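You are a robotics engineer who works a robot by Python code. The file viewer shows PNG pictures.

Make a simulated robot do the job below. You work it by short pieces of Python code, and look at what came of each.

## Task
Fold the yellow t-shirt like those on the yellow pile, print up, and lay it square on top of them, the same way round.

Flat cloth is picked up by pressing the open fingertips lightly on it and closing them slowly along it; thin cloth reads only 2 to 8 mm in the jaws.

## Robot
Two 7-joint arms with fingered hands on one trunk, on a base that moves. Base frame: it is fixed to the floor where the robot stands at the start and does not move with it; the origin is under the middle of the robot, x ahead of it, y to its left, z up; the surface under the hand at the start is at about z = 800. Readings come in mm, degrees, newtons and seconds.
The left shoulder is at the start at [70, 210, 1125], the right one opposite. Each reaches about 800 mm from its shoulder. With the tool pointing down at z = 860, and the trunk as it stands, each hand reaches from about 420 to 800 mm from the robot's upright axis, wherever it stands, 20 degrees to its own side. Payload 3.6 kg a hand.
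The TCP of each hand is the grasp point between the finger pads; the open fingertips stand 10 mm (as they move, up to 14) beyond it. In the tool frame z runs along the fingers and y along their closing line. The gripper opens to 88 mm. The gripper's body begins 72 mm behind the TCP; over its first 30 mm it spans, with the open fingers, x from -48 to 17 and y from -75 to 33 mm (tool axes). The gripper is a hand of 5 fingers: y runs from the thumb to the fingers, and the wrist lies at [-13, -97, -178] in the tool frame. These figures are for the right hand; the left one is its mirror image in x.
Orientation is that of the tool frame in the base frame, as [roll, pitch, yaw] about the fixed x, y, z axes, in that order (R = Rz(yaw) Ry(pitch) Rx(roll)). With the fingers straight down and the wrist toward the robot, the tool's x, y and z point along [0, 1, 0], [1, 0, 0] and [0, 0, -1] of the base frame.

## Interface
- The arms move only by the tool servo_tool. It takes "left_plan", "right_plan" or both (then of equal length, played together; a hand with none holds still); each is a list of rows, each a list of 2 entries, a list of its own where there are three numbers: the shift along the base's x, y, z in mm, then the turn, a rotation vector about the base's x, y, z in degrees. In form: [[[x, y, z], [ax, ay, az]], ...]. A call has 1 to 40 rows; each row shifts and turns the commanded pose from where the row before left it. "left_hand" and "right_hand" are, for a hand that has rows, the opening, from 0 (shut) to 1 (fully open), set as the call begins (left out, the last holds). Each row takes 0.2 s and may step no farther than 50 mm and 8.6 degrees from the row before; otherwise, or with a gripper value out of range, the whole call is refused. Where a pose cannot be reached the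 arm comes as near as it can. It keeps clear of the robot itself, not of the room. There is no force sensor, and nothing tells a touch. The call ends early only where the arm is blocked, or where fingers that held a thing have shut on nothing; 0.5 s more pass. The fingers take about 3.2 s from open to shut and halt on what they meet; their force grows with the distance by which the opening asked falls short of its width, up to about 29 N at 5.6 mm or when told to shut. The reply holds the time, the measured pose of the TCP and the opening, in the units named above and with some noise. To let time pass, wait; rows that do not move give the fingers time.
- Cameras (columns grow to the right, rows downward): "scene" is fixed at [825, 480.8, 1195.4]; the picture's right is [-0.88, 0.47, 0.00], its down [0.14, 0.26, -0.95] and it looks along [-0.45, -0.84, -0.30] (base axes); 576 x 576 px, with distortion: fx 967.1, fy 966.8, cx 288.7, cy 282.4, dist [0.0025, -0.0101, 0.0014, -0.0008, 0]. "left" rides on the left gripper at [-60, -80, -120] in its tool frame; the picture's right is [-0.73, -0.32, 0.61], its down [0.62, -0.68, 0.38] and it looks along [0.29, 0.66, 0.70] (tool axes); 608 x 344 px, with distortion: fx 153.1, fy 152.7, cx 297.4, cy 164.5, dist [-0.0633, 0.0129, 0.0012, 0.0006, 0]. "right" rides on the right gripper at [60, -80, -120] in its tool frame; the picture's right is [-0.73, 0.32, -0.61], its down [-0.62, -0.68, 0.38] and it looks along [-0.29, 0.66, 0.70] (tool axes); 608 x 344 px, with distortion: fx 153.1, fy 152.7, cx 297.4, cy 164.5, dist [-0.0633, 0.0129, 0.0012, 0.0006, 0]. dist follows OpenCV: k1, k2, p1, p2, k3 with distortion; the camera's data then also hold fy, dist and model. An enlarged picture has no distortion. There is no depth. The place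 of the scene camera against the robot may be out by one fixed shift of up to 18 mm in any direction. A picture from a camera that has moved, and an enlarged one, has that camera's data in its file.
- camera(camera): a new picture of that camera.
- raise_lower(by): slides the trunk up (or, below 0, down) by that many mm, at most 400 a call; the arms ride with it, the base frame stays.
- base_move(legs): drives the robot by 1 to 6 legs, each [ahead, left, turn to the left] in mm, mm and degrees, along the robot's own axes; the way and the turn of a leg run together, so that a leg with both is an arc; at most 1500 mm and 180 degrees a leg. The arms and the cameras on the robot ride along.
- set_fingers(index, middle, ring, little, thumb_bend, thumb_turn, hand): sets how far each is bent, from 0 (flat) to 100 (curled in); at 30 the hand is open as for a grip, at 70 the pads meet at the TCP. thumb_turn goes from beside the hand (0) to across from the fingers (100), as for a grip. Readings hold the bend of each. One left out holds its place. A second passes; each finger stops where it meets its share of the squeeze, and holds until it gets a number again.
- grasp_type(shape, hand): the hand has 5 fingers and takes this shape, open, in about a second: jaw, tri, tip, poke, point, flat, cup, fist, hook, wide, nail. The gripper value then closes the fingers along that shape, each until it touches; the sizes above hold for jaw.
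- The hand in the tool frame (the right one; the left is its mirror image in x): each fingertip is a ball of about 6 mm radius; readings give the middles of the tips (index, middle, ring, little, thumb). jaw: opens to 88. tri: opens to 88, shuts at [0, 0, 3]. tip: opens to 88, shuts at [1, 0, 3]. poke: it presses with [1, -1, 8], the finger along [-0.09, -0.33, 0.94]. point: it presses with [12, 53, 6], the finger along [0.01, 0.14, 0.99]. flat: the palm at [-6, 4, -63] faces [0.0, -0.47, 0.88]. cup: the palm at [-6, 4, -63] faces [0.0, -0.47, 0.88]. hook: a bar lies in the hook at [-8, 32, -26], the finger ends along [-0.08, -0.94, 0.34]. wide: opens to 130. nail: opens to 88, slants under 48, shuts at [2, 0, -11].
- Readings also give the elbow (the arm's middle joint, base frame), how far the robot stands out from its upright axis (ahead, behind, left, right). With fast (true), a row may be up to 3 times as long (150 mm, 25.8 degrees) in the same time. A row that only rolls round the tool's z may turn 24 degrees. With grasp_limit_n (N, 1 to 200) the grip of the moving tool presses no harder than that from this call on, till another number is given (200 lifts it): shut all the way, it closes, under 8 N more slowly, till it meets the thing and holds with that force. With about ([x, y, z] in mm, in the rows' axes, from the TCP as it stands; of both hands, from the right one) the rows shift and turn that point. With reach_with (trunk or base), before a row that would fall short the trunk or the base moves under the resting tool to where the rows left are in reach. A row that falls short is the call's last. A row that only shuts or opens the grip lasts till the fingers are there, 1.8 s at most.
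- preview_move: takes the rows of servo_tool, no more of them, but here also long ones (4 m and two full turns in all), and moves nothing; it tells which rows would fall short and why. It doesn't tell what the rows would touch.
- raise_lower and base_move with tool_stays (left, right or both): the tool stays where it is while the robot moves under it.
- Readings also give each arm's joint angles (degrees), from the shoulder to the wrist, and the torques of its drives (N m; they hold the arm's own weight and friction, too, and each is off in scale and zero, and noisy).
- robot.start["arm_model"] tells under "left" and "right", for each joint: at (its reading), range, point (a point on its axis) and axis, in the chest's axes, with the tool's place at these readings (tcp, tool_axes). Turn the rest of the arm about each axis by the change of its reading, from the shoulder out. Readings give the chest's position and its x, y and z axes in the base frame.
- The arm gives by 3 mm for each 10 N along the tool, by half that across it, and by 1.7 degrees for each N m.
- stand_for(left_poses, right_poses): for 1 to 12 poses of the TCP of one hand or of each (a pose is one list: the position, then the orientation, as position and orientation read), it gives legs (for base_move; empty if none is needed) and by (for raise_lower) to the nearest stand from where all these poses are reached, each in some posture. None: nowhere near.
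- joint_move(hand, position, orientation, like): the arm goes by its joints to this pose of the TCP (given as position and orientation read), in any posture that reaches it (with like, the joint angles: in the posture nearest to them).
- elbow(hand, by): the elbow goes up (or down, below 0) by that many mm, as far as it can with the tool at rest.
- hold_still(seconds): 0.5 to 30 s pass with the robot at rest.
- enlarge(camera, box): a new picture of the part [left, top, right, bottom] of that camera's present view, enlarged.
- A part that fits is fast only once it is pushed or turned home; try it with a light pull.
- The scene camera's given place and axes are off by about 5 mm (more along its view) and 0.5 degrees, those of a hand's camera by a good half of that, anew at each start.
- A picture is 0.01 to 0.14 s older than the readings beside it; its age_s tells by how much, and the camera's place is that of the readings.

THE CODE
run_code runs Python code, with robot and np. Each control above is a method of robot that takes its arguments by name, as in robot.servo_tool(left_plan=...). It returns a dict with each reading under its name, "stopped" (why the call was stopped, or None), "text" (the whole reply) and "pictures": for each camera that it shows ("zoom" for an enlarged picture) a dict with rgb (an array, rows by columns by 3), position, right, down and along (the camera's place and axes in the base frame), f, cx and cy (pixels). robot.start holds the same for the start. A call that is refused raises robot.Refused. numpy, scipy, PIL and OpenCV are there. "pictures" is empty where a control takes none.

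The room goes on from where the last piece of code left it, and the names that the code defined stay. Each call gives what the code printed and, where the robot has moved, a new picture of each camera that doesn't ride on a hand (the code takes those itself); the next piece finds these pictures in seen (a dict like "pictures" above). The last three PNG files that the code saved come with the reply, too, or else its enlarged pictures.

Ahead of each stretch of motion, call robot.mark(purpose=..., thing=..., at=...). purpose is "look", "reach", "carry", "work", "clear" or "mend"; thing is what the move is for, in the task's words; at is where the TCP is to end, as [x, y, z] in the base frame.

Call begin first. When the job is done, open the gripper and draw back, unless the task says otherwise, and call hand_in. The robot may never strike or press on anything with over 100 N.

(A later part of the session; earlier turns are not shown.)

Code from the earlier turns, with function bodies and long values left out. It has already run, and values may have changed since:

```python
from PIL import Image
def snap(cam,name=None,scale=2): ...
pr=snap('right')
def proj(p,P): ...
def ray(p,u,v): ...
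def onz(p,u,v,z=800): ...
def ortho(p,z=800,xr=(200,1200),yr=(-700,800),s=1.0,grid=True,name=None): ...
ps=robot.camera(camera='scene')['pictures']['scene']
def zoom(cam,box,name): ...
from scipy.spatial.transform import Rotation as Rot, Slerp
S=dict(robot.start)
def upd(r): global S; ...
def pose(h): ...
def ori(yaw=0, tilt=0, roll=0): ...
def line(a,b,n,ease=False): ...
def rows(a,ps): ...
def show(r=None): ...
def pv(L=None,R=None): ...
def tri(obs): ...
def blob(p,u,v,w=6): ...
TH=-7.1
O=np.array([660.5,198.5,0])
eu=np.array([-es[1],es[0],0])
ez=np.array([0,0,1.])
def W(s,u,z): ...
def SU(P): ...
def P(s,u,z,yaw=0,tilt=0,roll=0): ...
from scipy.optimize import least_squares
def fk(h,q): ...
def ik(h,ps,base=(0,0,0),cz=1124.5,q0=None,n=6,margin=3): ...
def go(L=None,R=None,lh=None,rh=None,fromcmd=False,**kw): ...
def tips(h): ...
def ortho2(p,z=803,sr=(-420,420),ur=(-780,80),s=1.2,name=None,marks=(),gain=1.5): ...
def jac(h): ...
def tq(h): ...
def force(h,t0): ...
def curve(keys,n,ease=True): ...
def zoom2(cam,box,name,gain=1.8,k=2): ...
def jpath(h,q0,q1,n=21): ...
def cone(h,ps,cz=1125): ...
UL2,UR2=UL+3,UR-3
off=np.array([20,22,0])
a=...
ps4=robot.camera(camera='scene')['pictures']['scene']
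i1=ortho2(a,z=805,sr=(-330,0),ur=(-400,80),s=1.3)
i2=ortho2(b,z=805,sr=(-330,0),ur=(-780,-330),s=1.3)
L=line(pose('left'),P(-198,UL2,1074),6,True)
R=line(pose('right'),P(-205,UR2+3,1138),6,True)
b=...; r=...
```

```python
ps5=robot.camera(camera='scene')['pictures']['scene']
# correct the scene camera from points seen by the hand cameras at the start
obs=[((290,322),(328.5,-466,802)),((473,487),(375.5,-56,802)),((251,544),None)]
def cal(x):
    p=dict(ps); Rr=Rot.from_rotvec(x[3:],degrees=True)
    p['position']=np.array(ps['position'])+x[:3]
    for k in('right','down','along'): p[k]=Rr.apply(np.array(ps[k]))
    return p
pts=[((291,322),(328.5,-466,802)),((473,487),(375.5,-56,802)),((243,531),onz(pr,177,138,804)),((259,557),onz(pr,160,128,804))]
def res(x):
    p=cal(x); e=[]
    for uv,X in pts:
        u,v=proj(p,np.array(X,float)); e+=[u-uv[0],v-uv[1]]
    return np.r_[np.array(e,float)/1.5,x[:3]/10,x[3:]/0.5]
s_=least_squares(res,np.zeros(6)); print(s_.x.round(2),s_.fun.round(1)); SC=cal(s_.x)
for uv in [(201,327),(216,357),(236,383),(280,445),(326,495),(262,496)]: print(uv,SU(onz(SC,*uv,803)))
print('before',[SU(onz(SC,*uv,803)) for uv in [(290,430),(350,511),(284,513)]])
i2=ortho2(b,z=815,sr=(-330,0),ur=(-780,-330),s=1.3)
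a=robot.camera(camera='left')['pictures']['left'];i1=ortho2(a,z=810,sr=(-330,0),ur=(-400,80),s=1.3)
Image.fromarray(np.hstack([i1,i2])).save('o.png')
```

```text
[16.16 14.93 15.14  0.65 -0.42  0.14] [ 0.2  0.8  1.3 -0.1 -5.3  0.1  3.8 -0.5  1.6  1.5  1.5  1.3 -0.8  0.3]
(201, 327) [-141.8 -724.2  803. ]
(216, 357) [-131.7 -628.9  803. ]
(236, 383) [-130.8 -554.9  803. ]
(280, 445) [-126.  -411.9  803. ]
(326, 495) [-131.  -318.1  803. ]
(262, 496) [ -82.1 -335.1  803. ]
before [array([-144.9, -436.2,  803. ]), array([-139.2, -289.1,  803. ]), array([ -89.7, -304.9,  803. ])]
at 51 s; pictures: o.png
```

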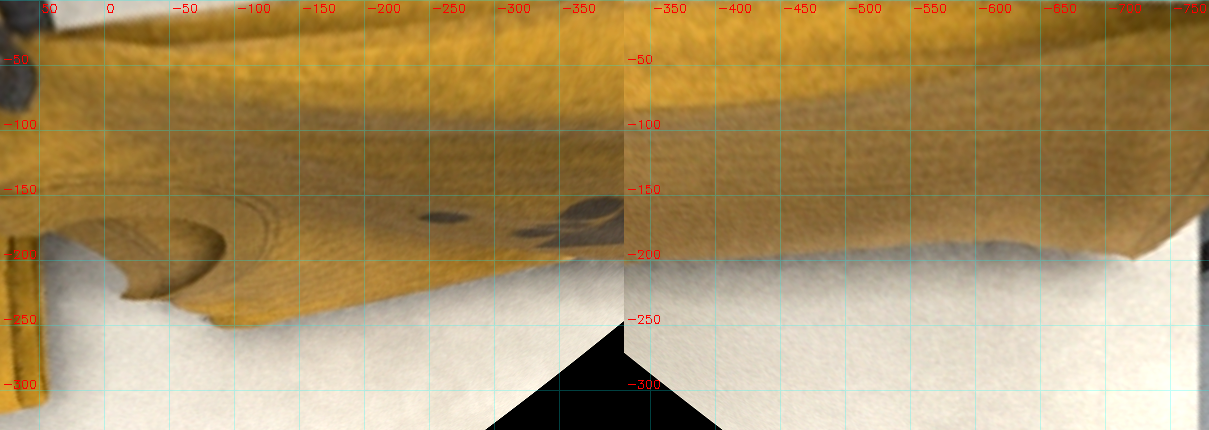

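```python
UL3,UR3=UL2-22,UR2-22
Rk=[(-214,1124,-3,0),(-224,1104,-8,0),(-230,1084,-14,0),(-228,1066,-19,0),(-212,1053,-22,0),(-190,1040,-22,-2),(-168,1024,-22,-4),(-146,1004,-22,-6),(-124,982,-22,-9),(-104,960,-22,-12),(-92,945,-22,-14)]
Lk=[(-204,1073,-4,0),(-212,1070,-9,0),(-220,1067,-14,0),(-221,1062,-19,0),(-210,1053,-22,0),(-190,1040,-22,-2),(-168,1024,-22,-4),(-146,1004,-22,-6),(-124,982,-22,-9),(-104,960,-22,-12),(-92,945,-22,-14)]
L=[P(s+1,UL2+d,z,0,t) for s,z,d,t in Lk];R=[P(s-1,UR2+d,z,0,t) for s,z,d,t in Rk]
rest=[(-70,920,-17),(-42,895,-20),(-12,868,-20),(8,845,-20),(22,822,-20),(35,830,-20),(35,900,-10)]
r=pv(L+[P(s,UL3,z,0,t) for s,z,t in rest],R+[P(s,UR3,z,0,t) for s,z,t in rest])
if 'every row is in reach' in r['text']:
    robot.mark(purpose='work',thing='yellow t-shirt, fold far side under',at=W(22,UL3,822).round().tolist())
    r=go(L,R)
    a=snap('left');b=snap('right')
```

```text
every row is in reach
left fingertips at the last pose, as now bent (base frame): [[687.0, 106.0, 895.0], [688.0, 120.0, 895.0], [687.0, 135.0, 900.0], [724.0, 143.0, 904.0], [675.0, 112.0, 899.0]]
right fingertips at the last pose, as now bent (base frame): [[610.0, -498.0, 896.0], [608.0, -514.0, 895.0], [603.0, -526.0, 899.0], [637.0, -544.0, 904.0], [597.0, -503.0, 900.0]]
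t 54.8 stopped None base [-0.4, 0.2, -0.3] chest [3.3, -1.3, 1124.4]
left [560.6, 126.9, 944.2] [-165.9, -0.2, 82.9] open 0.0 elbow [324.0, 362.0, 1212.0] q [111.8, 34.4, -117.2, 96.0, 87.2, -60.1, 55.6]
right [481.7, -488.1, 944.5] [-166.1, 0.1, 82.8] open 0.0 elbow [139.0, -509.0, 1089.0] q [44.0, 79.2, -33.5, 92.9, 76.1, -79.0, 16.1]
at 55 s; pictures: scene, left.png, right.png
```

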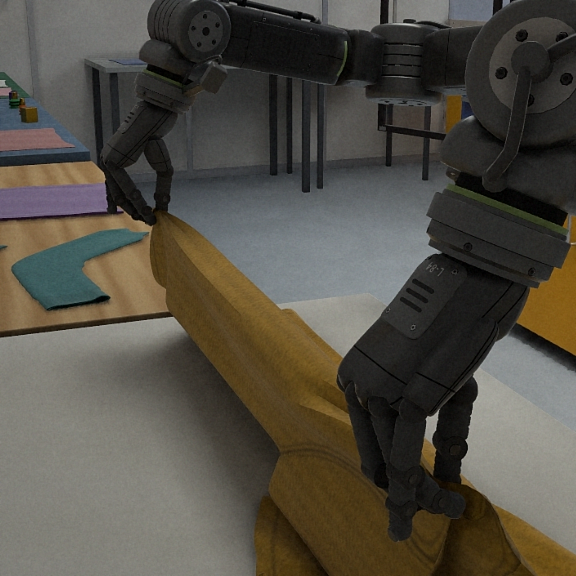

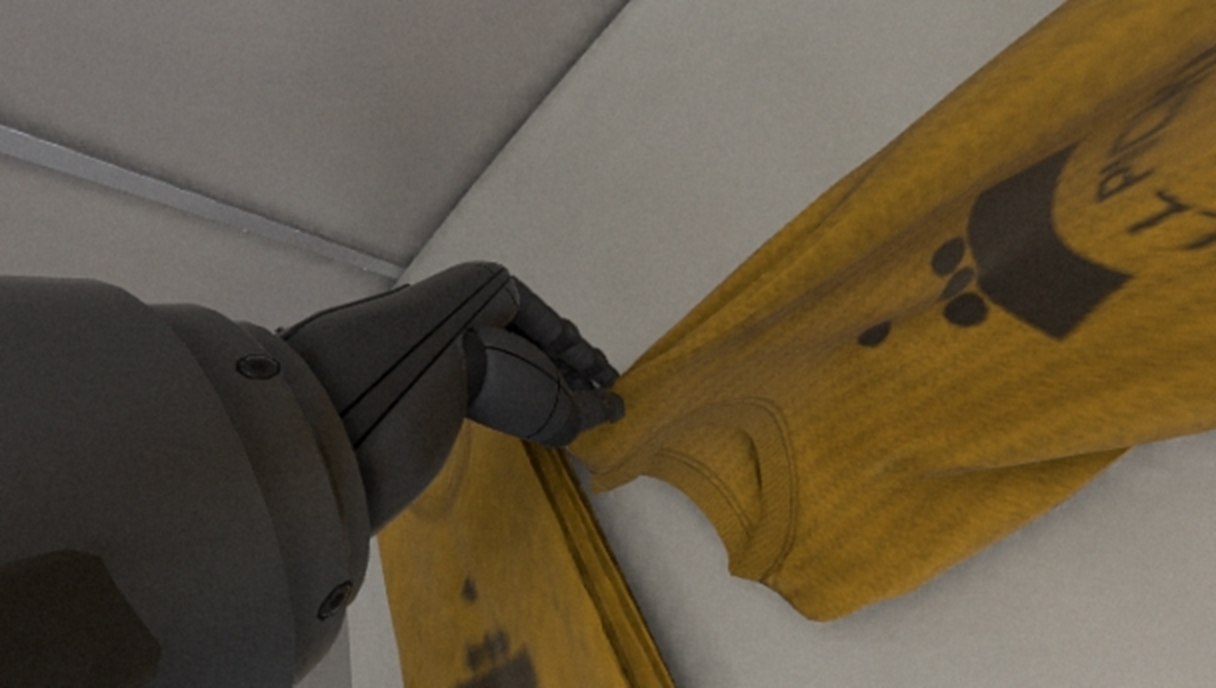

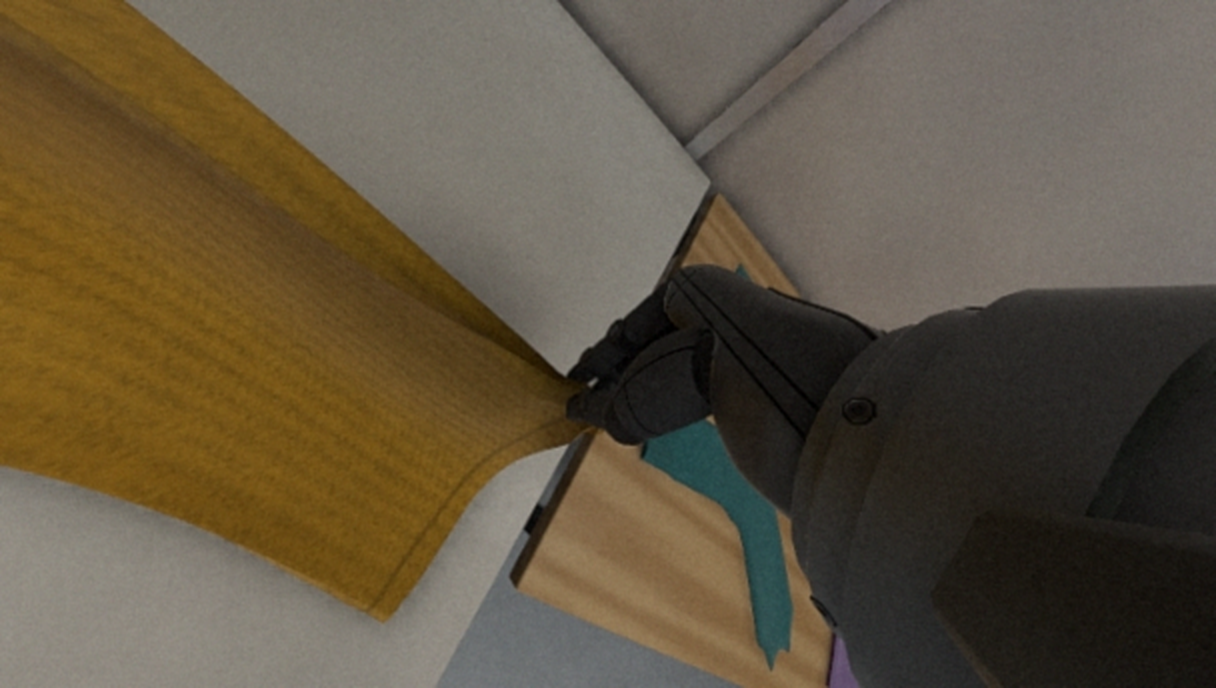

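```python
i1=ortho2(a,z=810,sr=(-330,0),ur=(-420,60),s=1.3);i2=ortho2(b,z=810,sr=(-330,0),ur=(-800,-350),s=1.3)
Image.fromarray(np.hstack([i1,i2])).save('o.png')
z=zoom2('scene',[120,190,320,390],'z1.png',1.8,1.3)
z=zoom2('scene',[220,410,390,576],'z2.png',1.8,1.3)
```

```text
at 55 s; pictures: o.png, z1.png, z2.png
```

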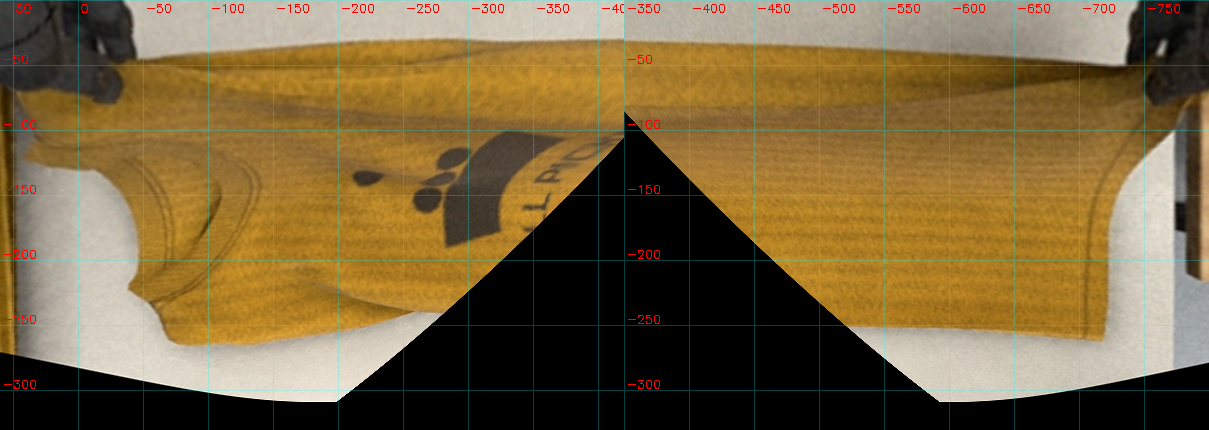

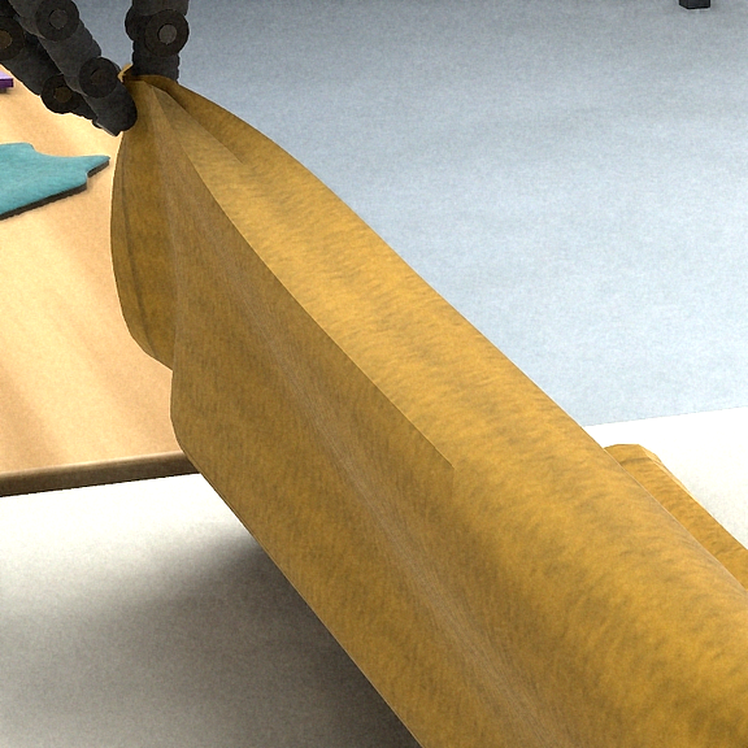

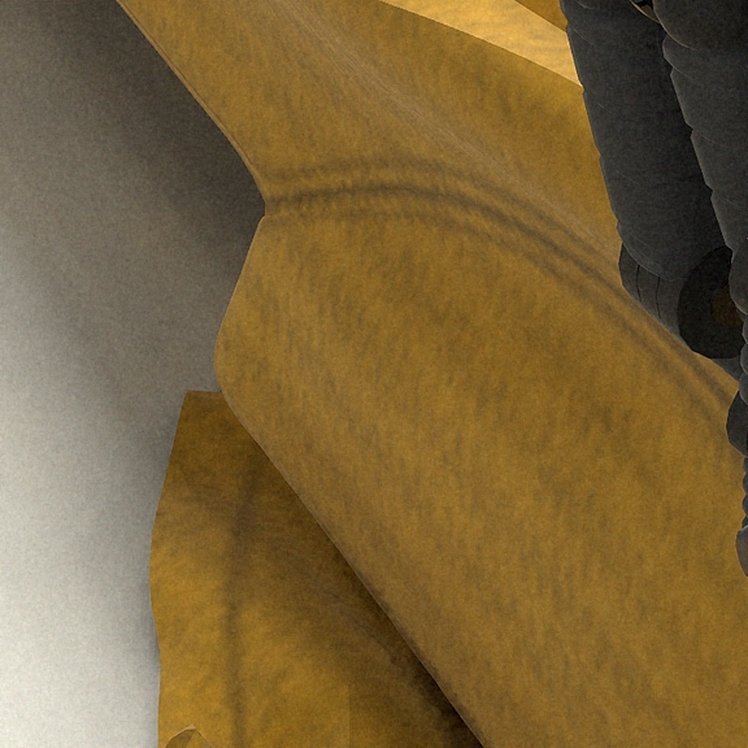

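```python
def onu(p,u,v,U):
    d=ray(p,u,v);o=np.asarray(p['position']); t=(U-(o-O)@eu)/(d@eu); return SU(o+t*d)
print('corner',onu(SC,169.5,310,-722),onu(SC,150,255,-722),'pinch',onu(SC,158,215,-704),SU(pose('right')[0]))
print('armpit',onu(SC,280,457,-315),'mid',onu(SC,225,385,-480))
```

```text
corner [-104. -722.  830.] [ -84.1 -722.   898.9] pinch [ -91.3 -704.   949.1] [ -92.6 -703.4  944.5]
armpit [ -90.3 -315.   846.8] mid [ -96.5 -480.   837.7]
at 55 s; pictures: none, as the robot has not moved
```

```python
K=[(-82,935,-15),(-68,921,-17),(-52,908,-19),(-36,896,-20),(-21,883,-20),(-8,869,-20),(3,854,-20),(11,840,-20),(16,829,-20),(19,823,-20)]
r=go([P(s+1,UL3,z+2,0,t) for s,z,t in K],[P(s,UR3,z,0,t) for s,z,t in K])
a=snap('left');b=snap('right')
```

```text
t 58.3 stopped None base [-0.4, 0.2, -0.3] chest [4.1, -1.4, 1125.4]
left [670.0, 114.0, 825.3] [-159.7, 0.2, 82.9] open 0.0 elbow [376.0, 238.0, 1100.0] q [87.2, 10.2, -111.4, 39.5, 98.8, -58.3, 23.3]
right [591.7, -503.1, 823.0] [-160.1, -0.1, 82.8] open 0.0 elbow [277.0, -427.0, 1054.0] q [67.5, 49.5, -61.7, 41.3, 73.8, -68.9, -4.3]
at 58 s; pictures: scene, left.png, right.png
```

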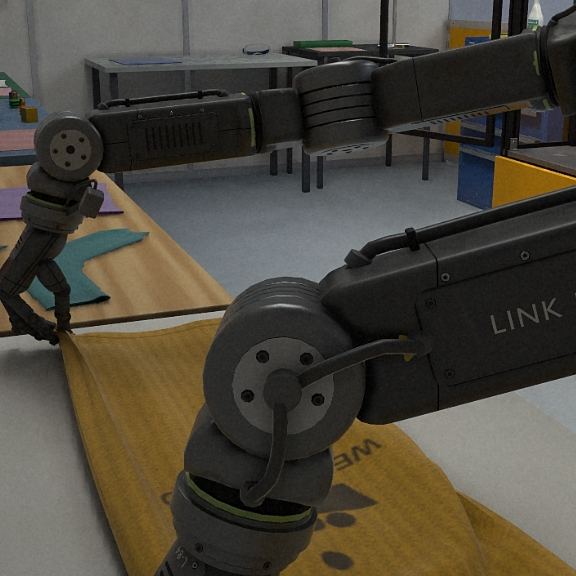

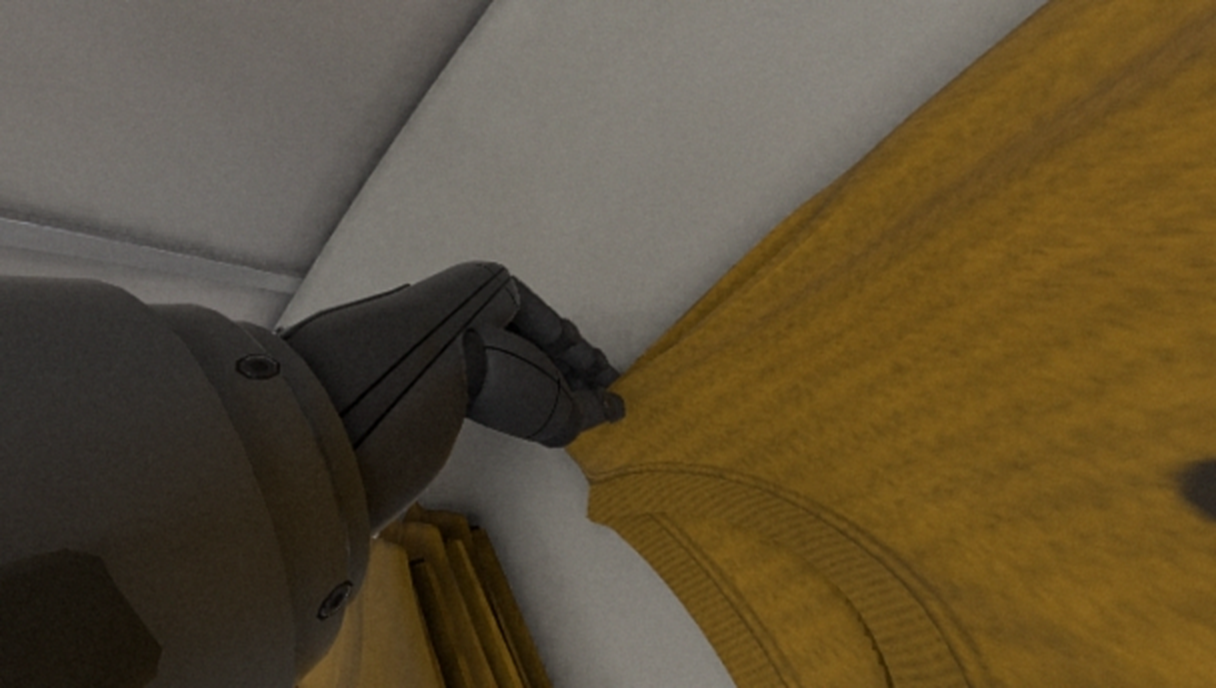

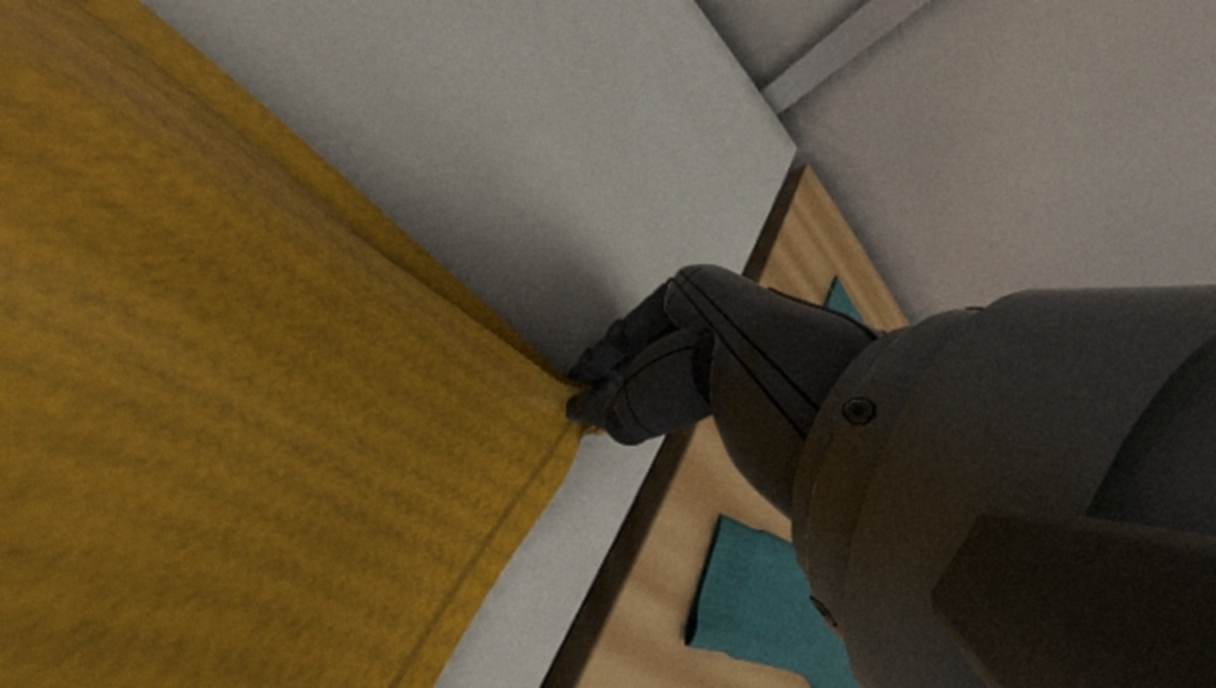

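```python
def scene():
    p=robot.camera(camera='scene')['pictures']['scene']; q=dict(SC); q['rgb']=p['rgb']; return q
q=scene()
i0=ortho2(q,z=812,sr=(-330,100),ur=(-800,0),s=1.3)
i1=ortho2(a,z=812,sr=(-200,100),ur=(-400,0),s=1.3);i2=ortho2(b,z=812,sr=(-200,100),ur=(-800,-400),s=1.3)
Image.fromarray(np.vstack([i0,np.hstack([i1,i2])[:,:i0.shape[1]]])).save('o.png')
z=zoom2('scene',[0,290,130,420],'z1.png',1.8,1.3)
```

```text
at 58 s; pictures: o.png, z1.png
```

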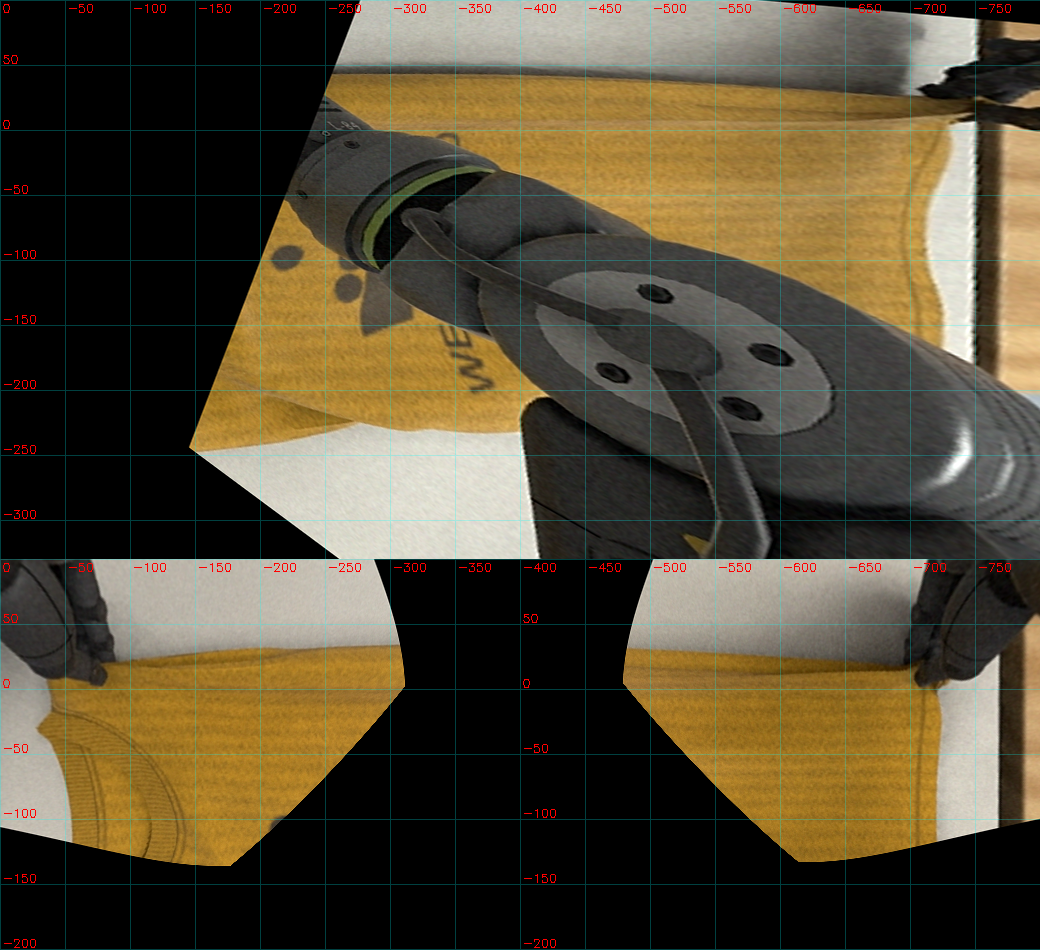

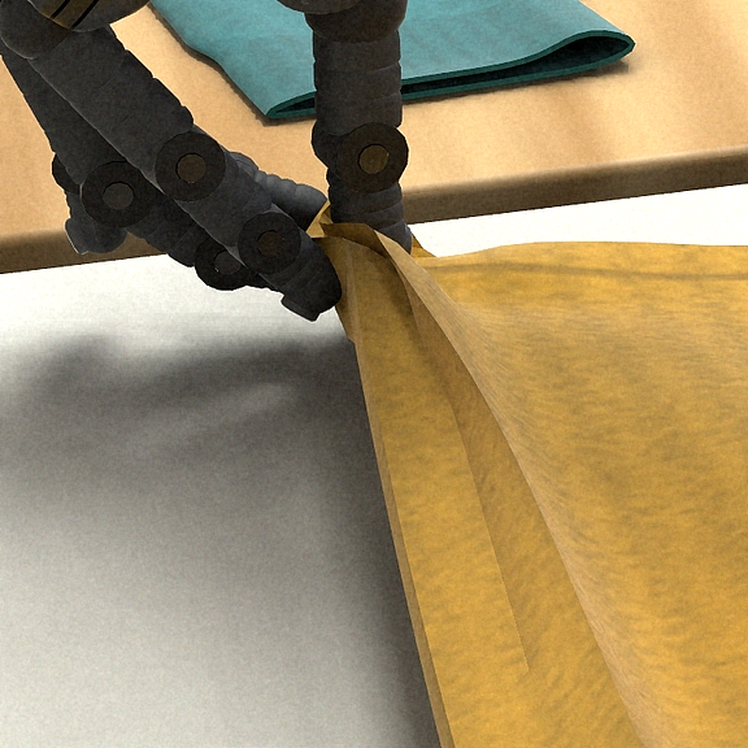

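```python
robot.mark(purpose='clear',thing='yellow t-shirt',at=W(0,UL3,930).round().tolist())
path=[(19,824,-20),(20,825,-20),(21,826,-20),(22,827.5,-20),(23,829,-20),(24,830.5,-20),(25,832,-20),(26,837,-19),(26,850,-16),(22,875,-11),(12,905,-5),(-5,932,0)]
L=[P(s+1,UL3,z+2,0,t) for s,z,t in path];R=[P(s,UR3,z,0,t) for s,z,t in path]
r=pv(L,R)
r=go(L,R,0.7,0.7)
a=snap('left');b=snap('right')
q=scene()
i0=ortho2(q,z=812,sr=(-330,100),ur=(-800,0),s=1.3)
i1=ortho2(a,z=812,sr=(-200,100),ur=(-400,0),s=1.3);i2=ortho2(b,z=812,sr=(-200,100),ur=(-800,-400),s=1.3)
Image.fromarray(np.vstack([i0,np.hstack([i1,i2])[:,:i0.shape[1]]])).save('o.png')
```

```text
every row is in reach
left fingertips at the last pose, as now bent (base frame): [[648.0, 111.0, 930.0], [650.0, 125.0, 930.0], [648.0, 140.0, 934.0], [683.0, 148.0, 944.0], [636.0, 117.0, 931.0]]
right fingertips at the last pose, as now bent (base frame): [[570.0, -493.0, 929.0], [569.0, -509.0, 927.0], [564.0, -521.0, 931.0], [597.0, -539.0, 942.0], [557.0, -499.0, 930.0]]
t 61.4 stopped None base [-0.4, 0.2, -0.3] chest [4.3, -1.4, 1124.2]
left [645.9, 116.6, 934.2] [180.0, 0.0, 83.0] open 61.2 elbow [342.0, 333.0, 1200.0] q [108.4, 28.2, -120.5, 84.5, 75.6, -46.7, 59.9]
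right [569.8, -499.3, 931.7] [-180.0, 0.0, 83.2] open 60.8 elbow [177.0, -497.0, 1086.0] q [61.6, 73.1, -55.2, 81.3, 72.5, -59.8, 13.9]
at 61 s; pictures: scene, left.png, right.png, o.png
```

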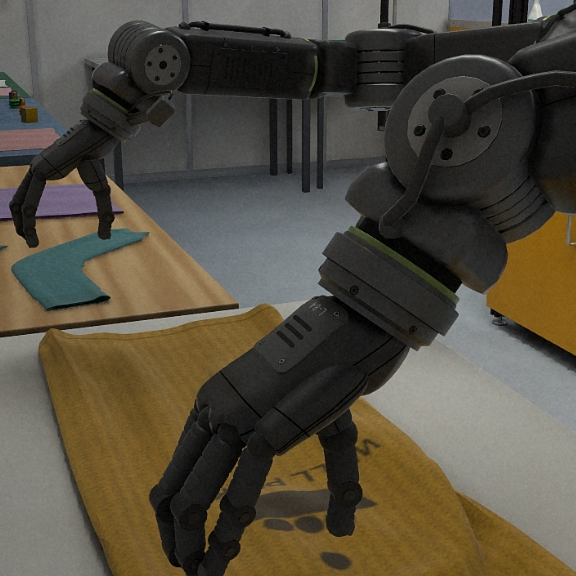

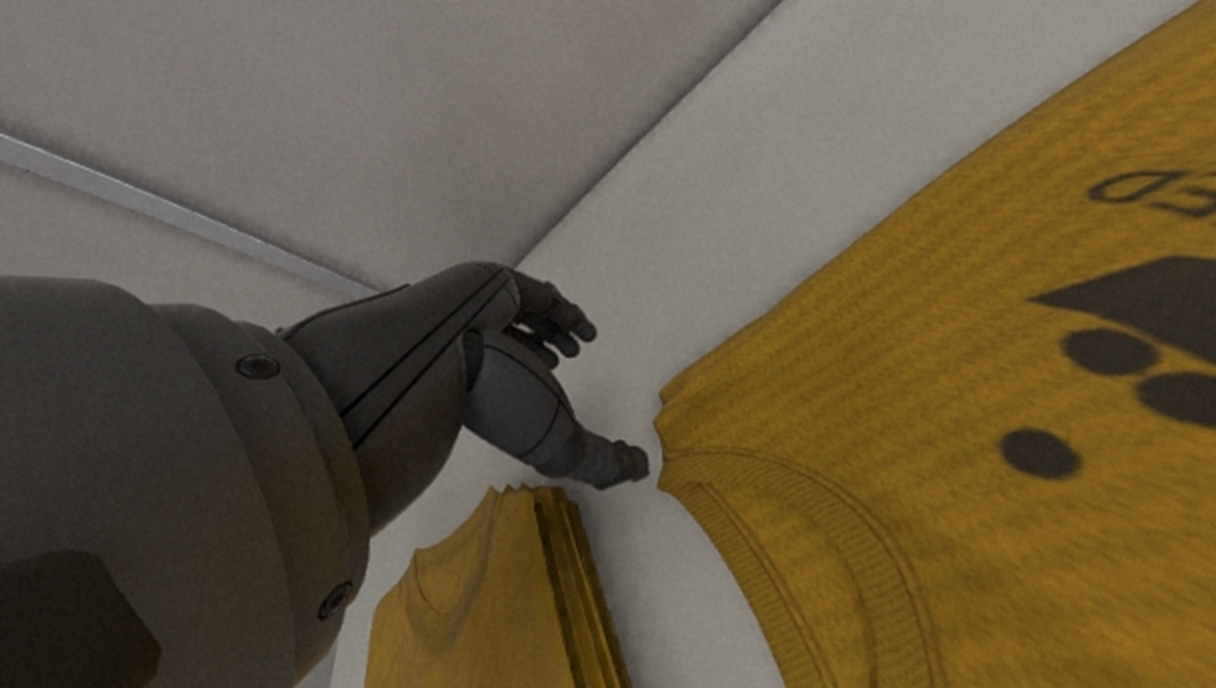

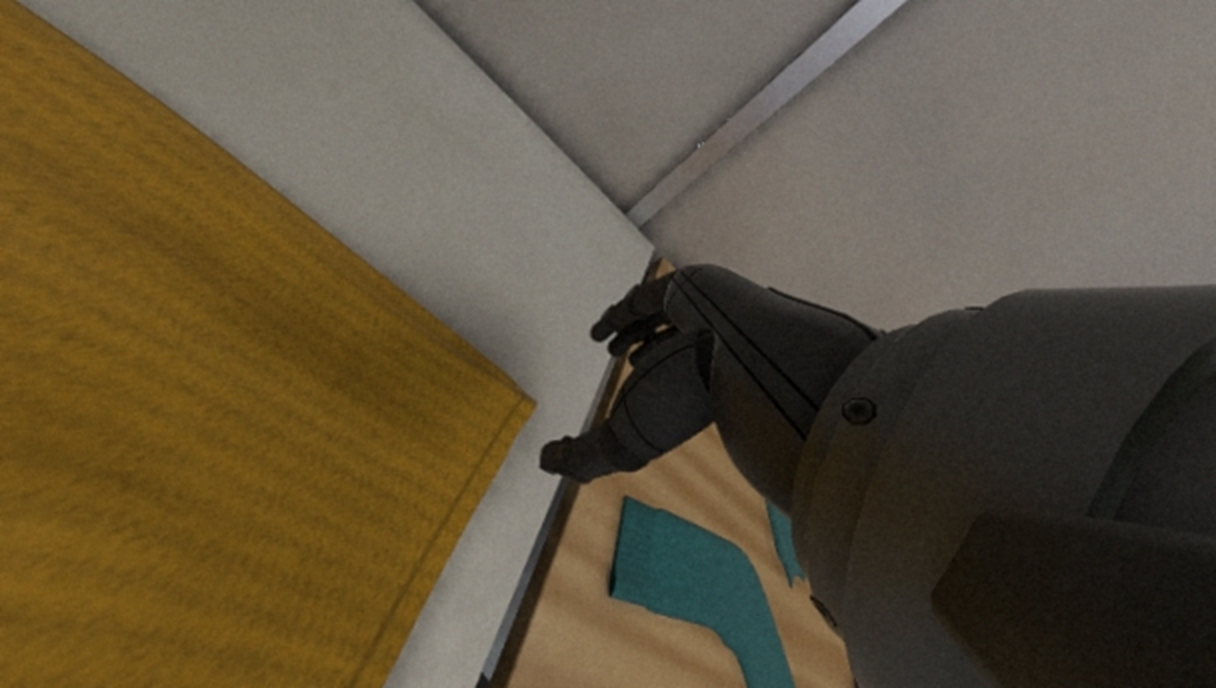

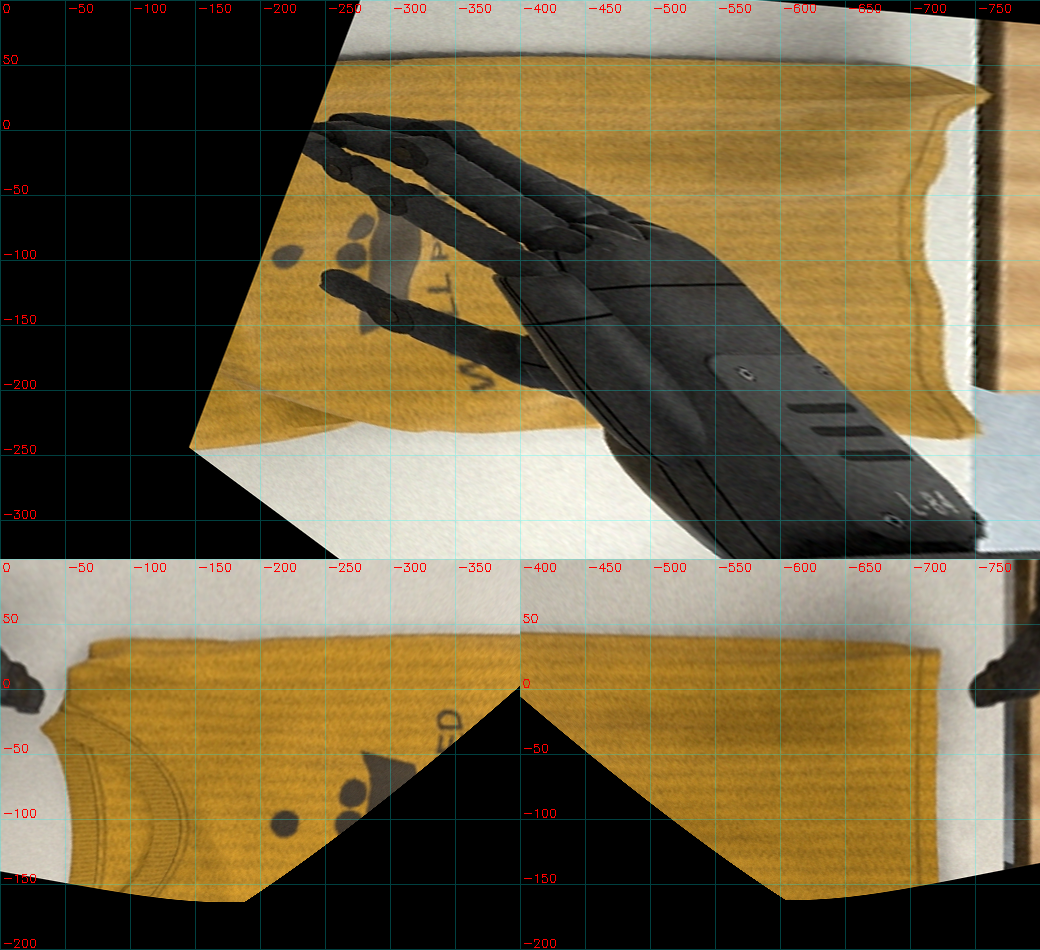

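```python
UH=-397; SL,SR=-219,18
PH=-3.5  # heading of the pile
ex=np.array([np.cos(np.radians(PH)),np.sin(np.radians(PH)),0]); ey=np.array([-ex[1],ex[0],0])
PN=np.array([366,416,0.])  # middle of the pile's near edge
HW=(SR-SL)/2
def pair(c,head,tl=0,tr=0,dl=0,dr=0,hw=None):
    # c: middle of the two TCPs; head: direction the collar half faces
    hw=hw or HW
    n=np.array([-np.sin(np.radians(head)),np.cos(np.radians(head)),0]); c=np.array(c,float)
    return (c+hw*n,ori(head-180+dl,-tl)),(c-hw*n,ori(head+dr,tr))
def emu(ps,base,dz):
    b0=np.array(S['robot x, y, heading']); Rz=Rot.from_euler('z',b0[2]-base[2],degrees=True)
    return (Rz.apply(ps[0]-np.array([base[0],base[1],0]))+np.array([b0[0],b0[1],-dz]),Rz*ps[1])
def plan(B2,DZ,tl=50,tr=25,verbose=True):
    B1=S['robot x, y, heading']; c0=W((SL+SR)/2,UH,0); H0=TH+90
    seq=[]
    gl,gr=pair(c0+880*ez,H0)
    mL=line(pose('left'),gl,2)[0]; mR=line(pose('right'),gr,2)[0]
    seq.append((mL,mR,B1,0)); seq.append((gl,gr,B1,0))
    seq.append((*pair(c0+810*ez,H0),B1,0))
    seq.append((*pair(c0+1010*ez+50*eu,H0,15,0),B1,0))
    c1=c0+(1010+DZ)*ez+50*eu
    # pose at the far edge of the pile, seen from the present stand
    c2w=PN+375*ex+1225*ez; Rz=Rot.from_euler('z',B1[2]-B2[2],degrees=True)
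    c2=Rz.apply(c2w-np.array([B2[0],B2[1],0])); H2=PH+B1[2]-B2[2]
    for k in (.25,.5,.75,1):
        seq.append((*pair(c1+(c2-c1)*k**1.5,H0+(H2-H0)*k,15+(tl-15)*k,tr*k*.6),B1,DZ))
    for d,z,f in [(370,1170,.6),(290,1130,.7),(200,1050,.8),(110,960,.9),(25,880,1),(-10,885,1),(-20,980,.8)]:
        seq.append((*pair(PN+d*ex+z*ez,PH,tl,tr*f),B2,DZ))
    L=[emu(s[0],s[2],s[3]) for s in seq];R=[emu(s[1],s[2],s[3]) for s in seq]
    r=robot.preview_move(left_plan=rows(pose('left'),L),right_plan=rows(pose('right'),R))
    print(B2,DZ,tl,tr,r['text'].split('left fingertips')[0])
    return L,R
for B2 in [(20,400,-4),(40,420,-12),(0,400,-10)]:
    for DZ in (200,260):
        L,R=plan(B2,DZ)
```

```text
(20, 400, -4) 200 50 25 right hand would fall short: row 12, 13, 14, 15 (row 12: joint 3, 6 at its end (1 is at the shoulder); short by 21.0 mm and 2.0 degrees; another posture of the arm reaches the last pose; with reach_with the robot looks for a place from which the rows are in reach)

(20, 400, -4) 260 50 25 every row is in reach

(40, 420, -12) 200 50 25 left hand would fall short: row 15 (row 15: joint 4 at its end (1 is at the shoulder); short by 31.0 mm and 0.0 degrees; the last pose is in reach with the trunk moved by 50.0 mm; with reach_with the robot looks for a place from which the rows are in reach)
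right hand would fall short: row 12, 13, 14, 15 (row 12: joint 3, 6 at its end (1 is at the shoulder); short by 10.0 mm and 1.0 degrees; another posture of the arm reaches the last pose; with reach_with the robot looks for a place from which the rows are in reach)

(40, 420, -12) 260 50 25 every row is in reach

(0, 400, -10) 200 50 25 every row is in reach

(0, 400, -10) 260 50 25 every row is in reach
at 61 s; pictures: scene
```

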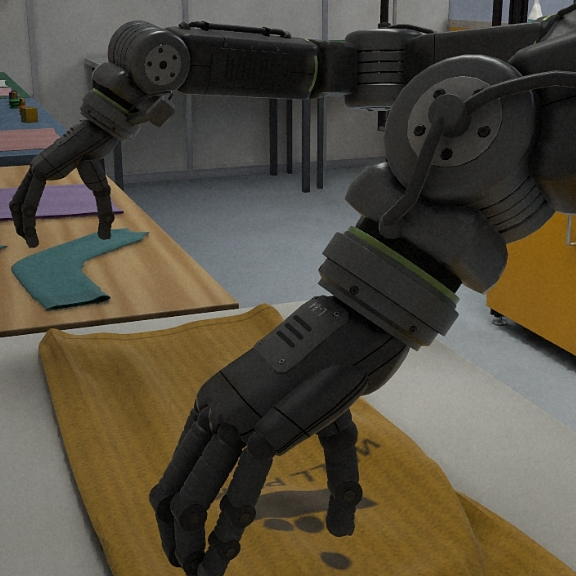

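```python
c0=W((SL+SR)/2,UH,0); H0=TH+90
gl,gr=pair(c0+870*ez,H0)
L=line(pose('left'),gl,15,True);R=line(pose('right'),gr,15,True)
r=pv(L,R)
if 'every row is in reach' in r['text']:
    robot.mark(purpose='reach',thing='yellow t-shirt, half line',at=W(SL,UH,812).round().tolist())
    r=go(L,R,0.7,0.7)
    a=snap('left');b=snap('right');q=scene()
    ims=[ortho2(p,z=812,sr=(-300,100),ur=(-780,20),s=1.1,marks=np.r_[tips('left'),tips('right')]) for p in (a,b,q)]
    Image.fromarray(np.vstack(ims)).save('o.png')
```

```text
every row is in reach
left fingertips at the last pose, as now bent (base frame): [[384.0, -204.0, 867.0], [398.0, -205.0, 867.0], [412.0, -208.0, 870.0], [424.0, -209.0, 881.0], [399.0, -131.0, 867.0]]
right fingertips at the last pose, as now bent (base frame): [[627.0, -161.0, 866.0], [641.0, -163.0, 866.0], [655.0, -163.0, 870.0], [667.0, -166.0, 881.0], [623.0, -234.0, 868.0]]
t 65.6 stopped None base [-0.4, 0.2, -0.3] chest [4.0, -1.3, 1124.4]
left [393.3, -168.2, 870.1] [179.8, 0.1, -7.3] open 61.2 elbow [378.0, 205.0, 1136.0] q [93.8, 4.2, -107.7, 93.6, 101.8, -35.8, -14.5]
right [627.8, -197.5, 870.6] [180.0, 0.1, 172.9] open 60.8 elbow [337.0, -350.0, 1062.0] q [74.9, 32.2, -72.0, 50.8, 108.5, -75.3, -71.1]
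at 66 s; pictures: scene, left.png, right.png, o.png
```

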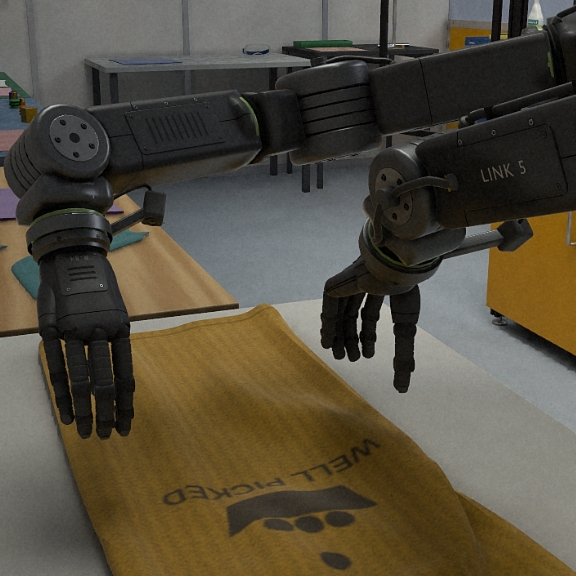

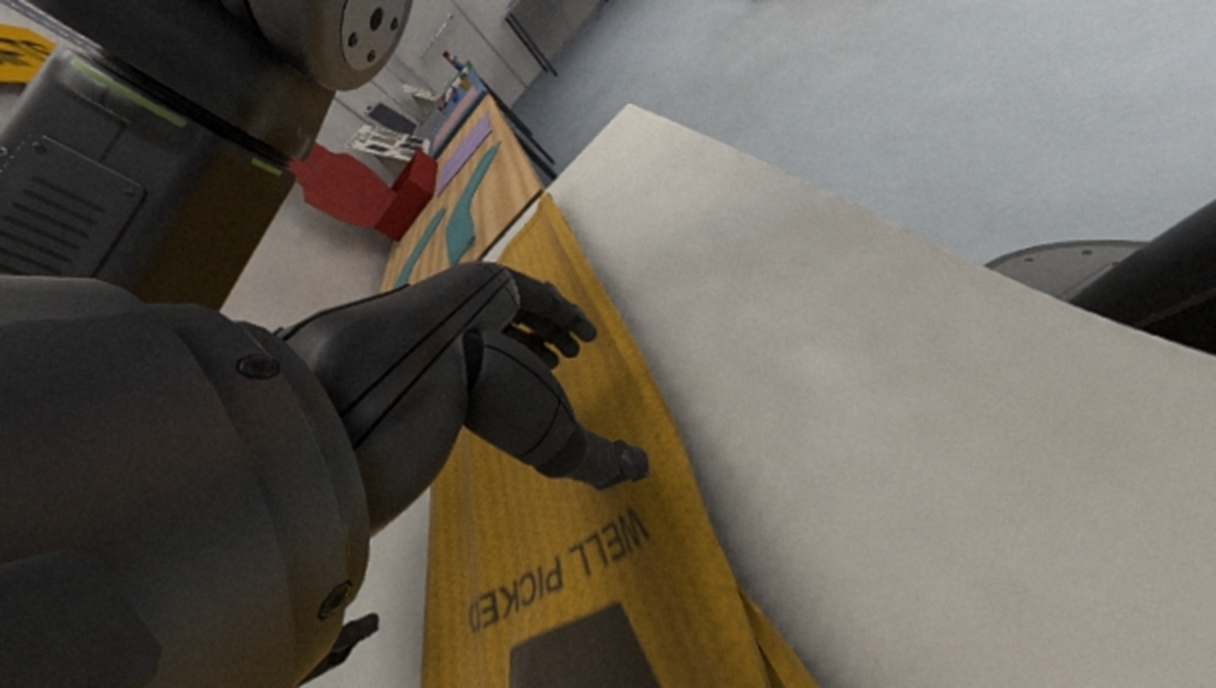

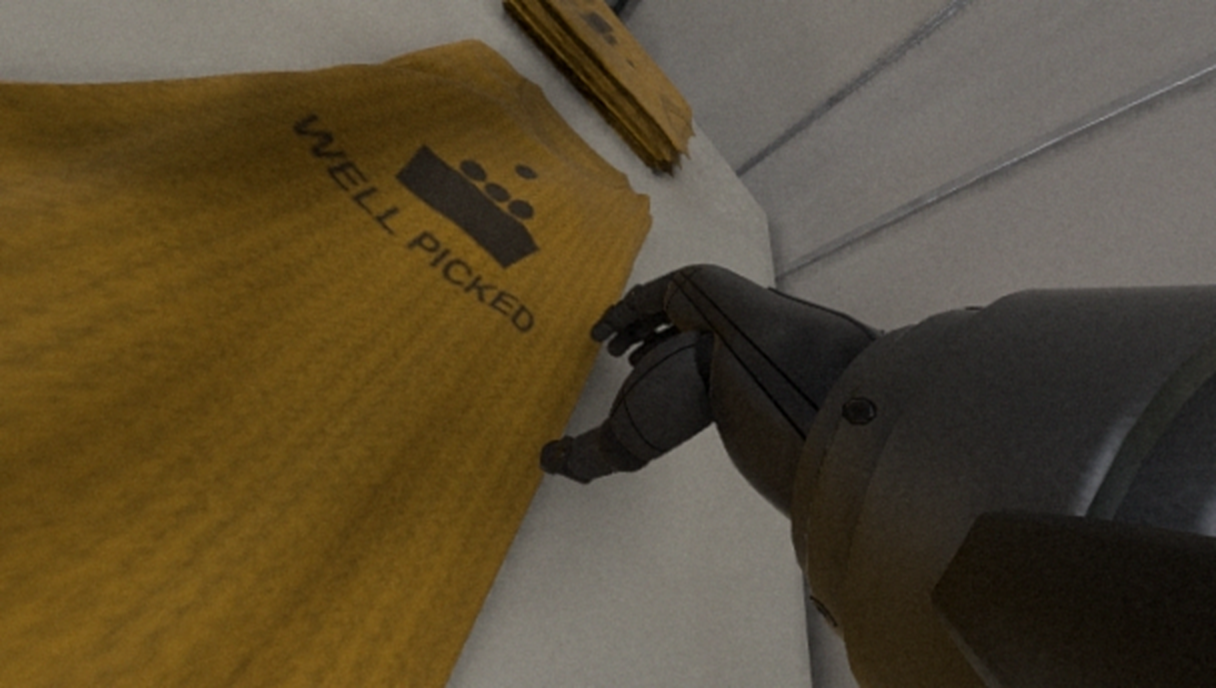

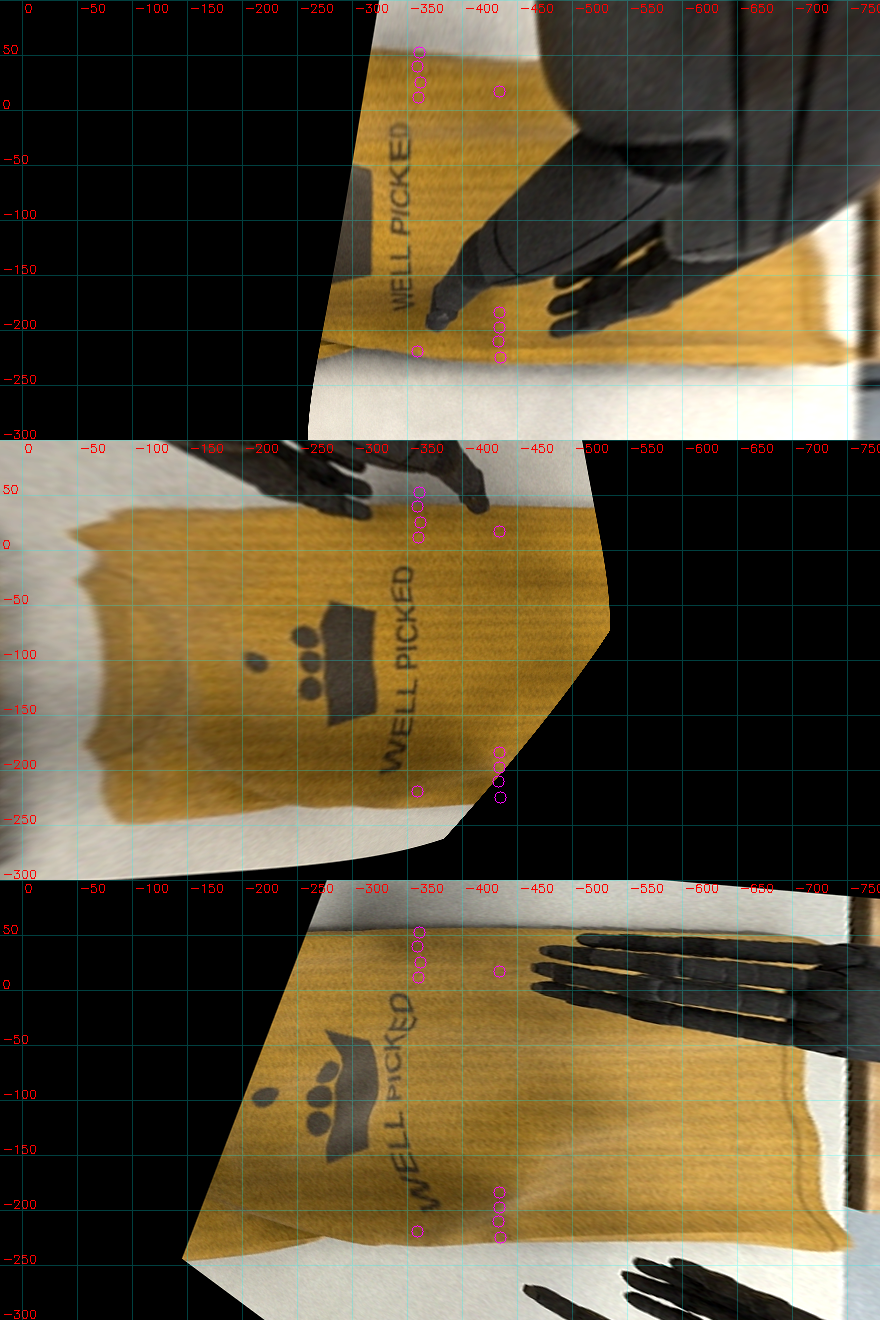

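```python
pl7,pr7=a,b
X,e=tri([(a,323.5,269.5),(b,147,62)]);print('W',SU(X),e)
X,e=tri([(a,236,307),(b,266,157)]);print('D',SU(X),e)
X,e=tri([(a,309.5,301),(b,198,88.5)]);print('basket',SU(X),e)
for uv in [(342,220),(350,250),(325,182),(362,283)]: print(uv,[SU(onz(a,*uv,z)) for z in (806,815,822)])
z=zoom2('left',[290,170,400,330],'z1.png',1.7,2)
for uv in [(260,38),(237,20),(313,88),(323,98)]: print(uv,[SU(onz(b,*uv,z)) for z in (803,810)])
```

```text
W [-189.3 -341.2  820.9] [6.4, 6.4]
D [ -20.3 -342.6  816.1] [1.7, 1.7]
basket [-147.9 -317.1  808.8] [0.9, 0.9]
(342, 220) [array([-225.2, -373.7,  806. ]), array([-227.9, -370.9,  815. ]), array([-230. , -368.7,  822. ])]
(350, 250) [array([-216.6, -342.1,  806. ]), array([-219.7, -340.9,  815. ]), array([-222.1, -339.9,  822. ])]
(325, 182) [array([-230.6, -430.1,  806. ]), array([-233.1, -424.6,  815. ]), array([-234.9, -420.3,  822. ])]
(362, 283) [array([-211.8, -312. ,  806. ]), array([-215.2, -312.2,  815. ]), array([-217.8, -312.4,  822. ])]
(260, 38) [array([-201.7,  -55.6,  803. ]), array([-195.8,  -71.4,  810. ])]
(237, 20) [array([-256.8,  -76.5,  803. ]), array([-248.8,  -91.5,  810. ])]
(313, 88) [array([-23.6, -31.6, 803. ]), array([-24.3, -48.2, 810. ])]
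(323, 98) [array([ 17. , -27.7, 803. ]), array([ 14.8, -44.5, 810. ])]
at 66 s; pictures: z1.png
```

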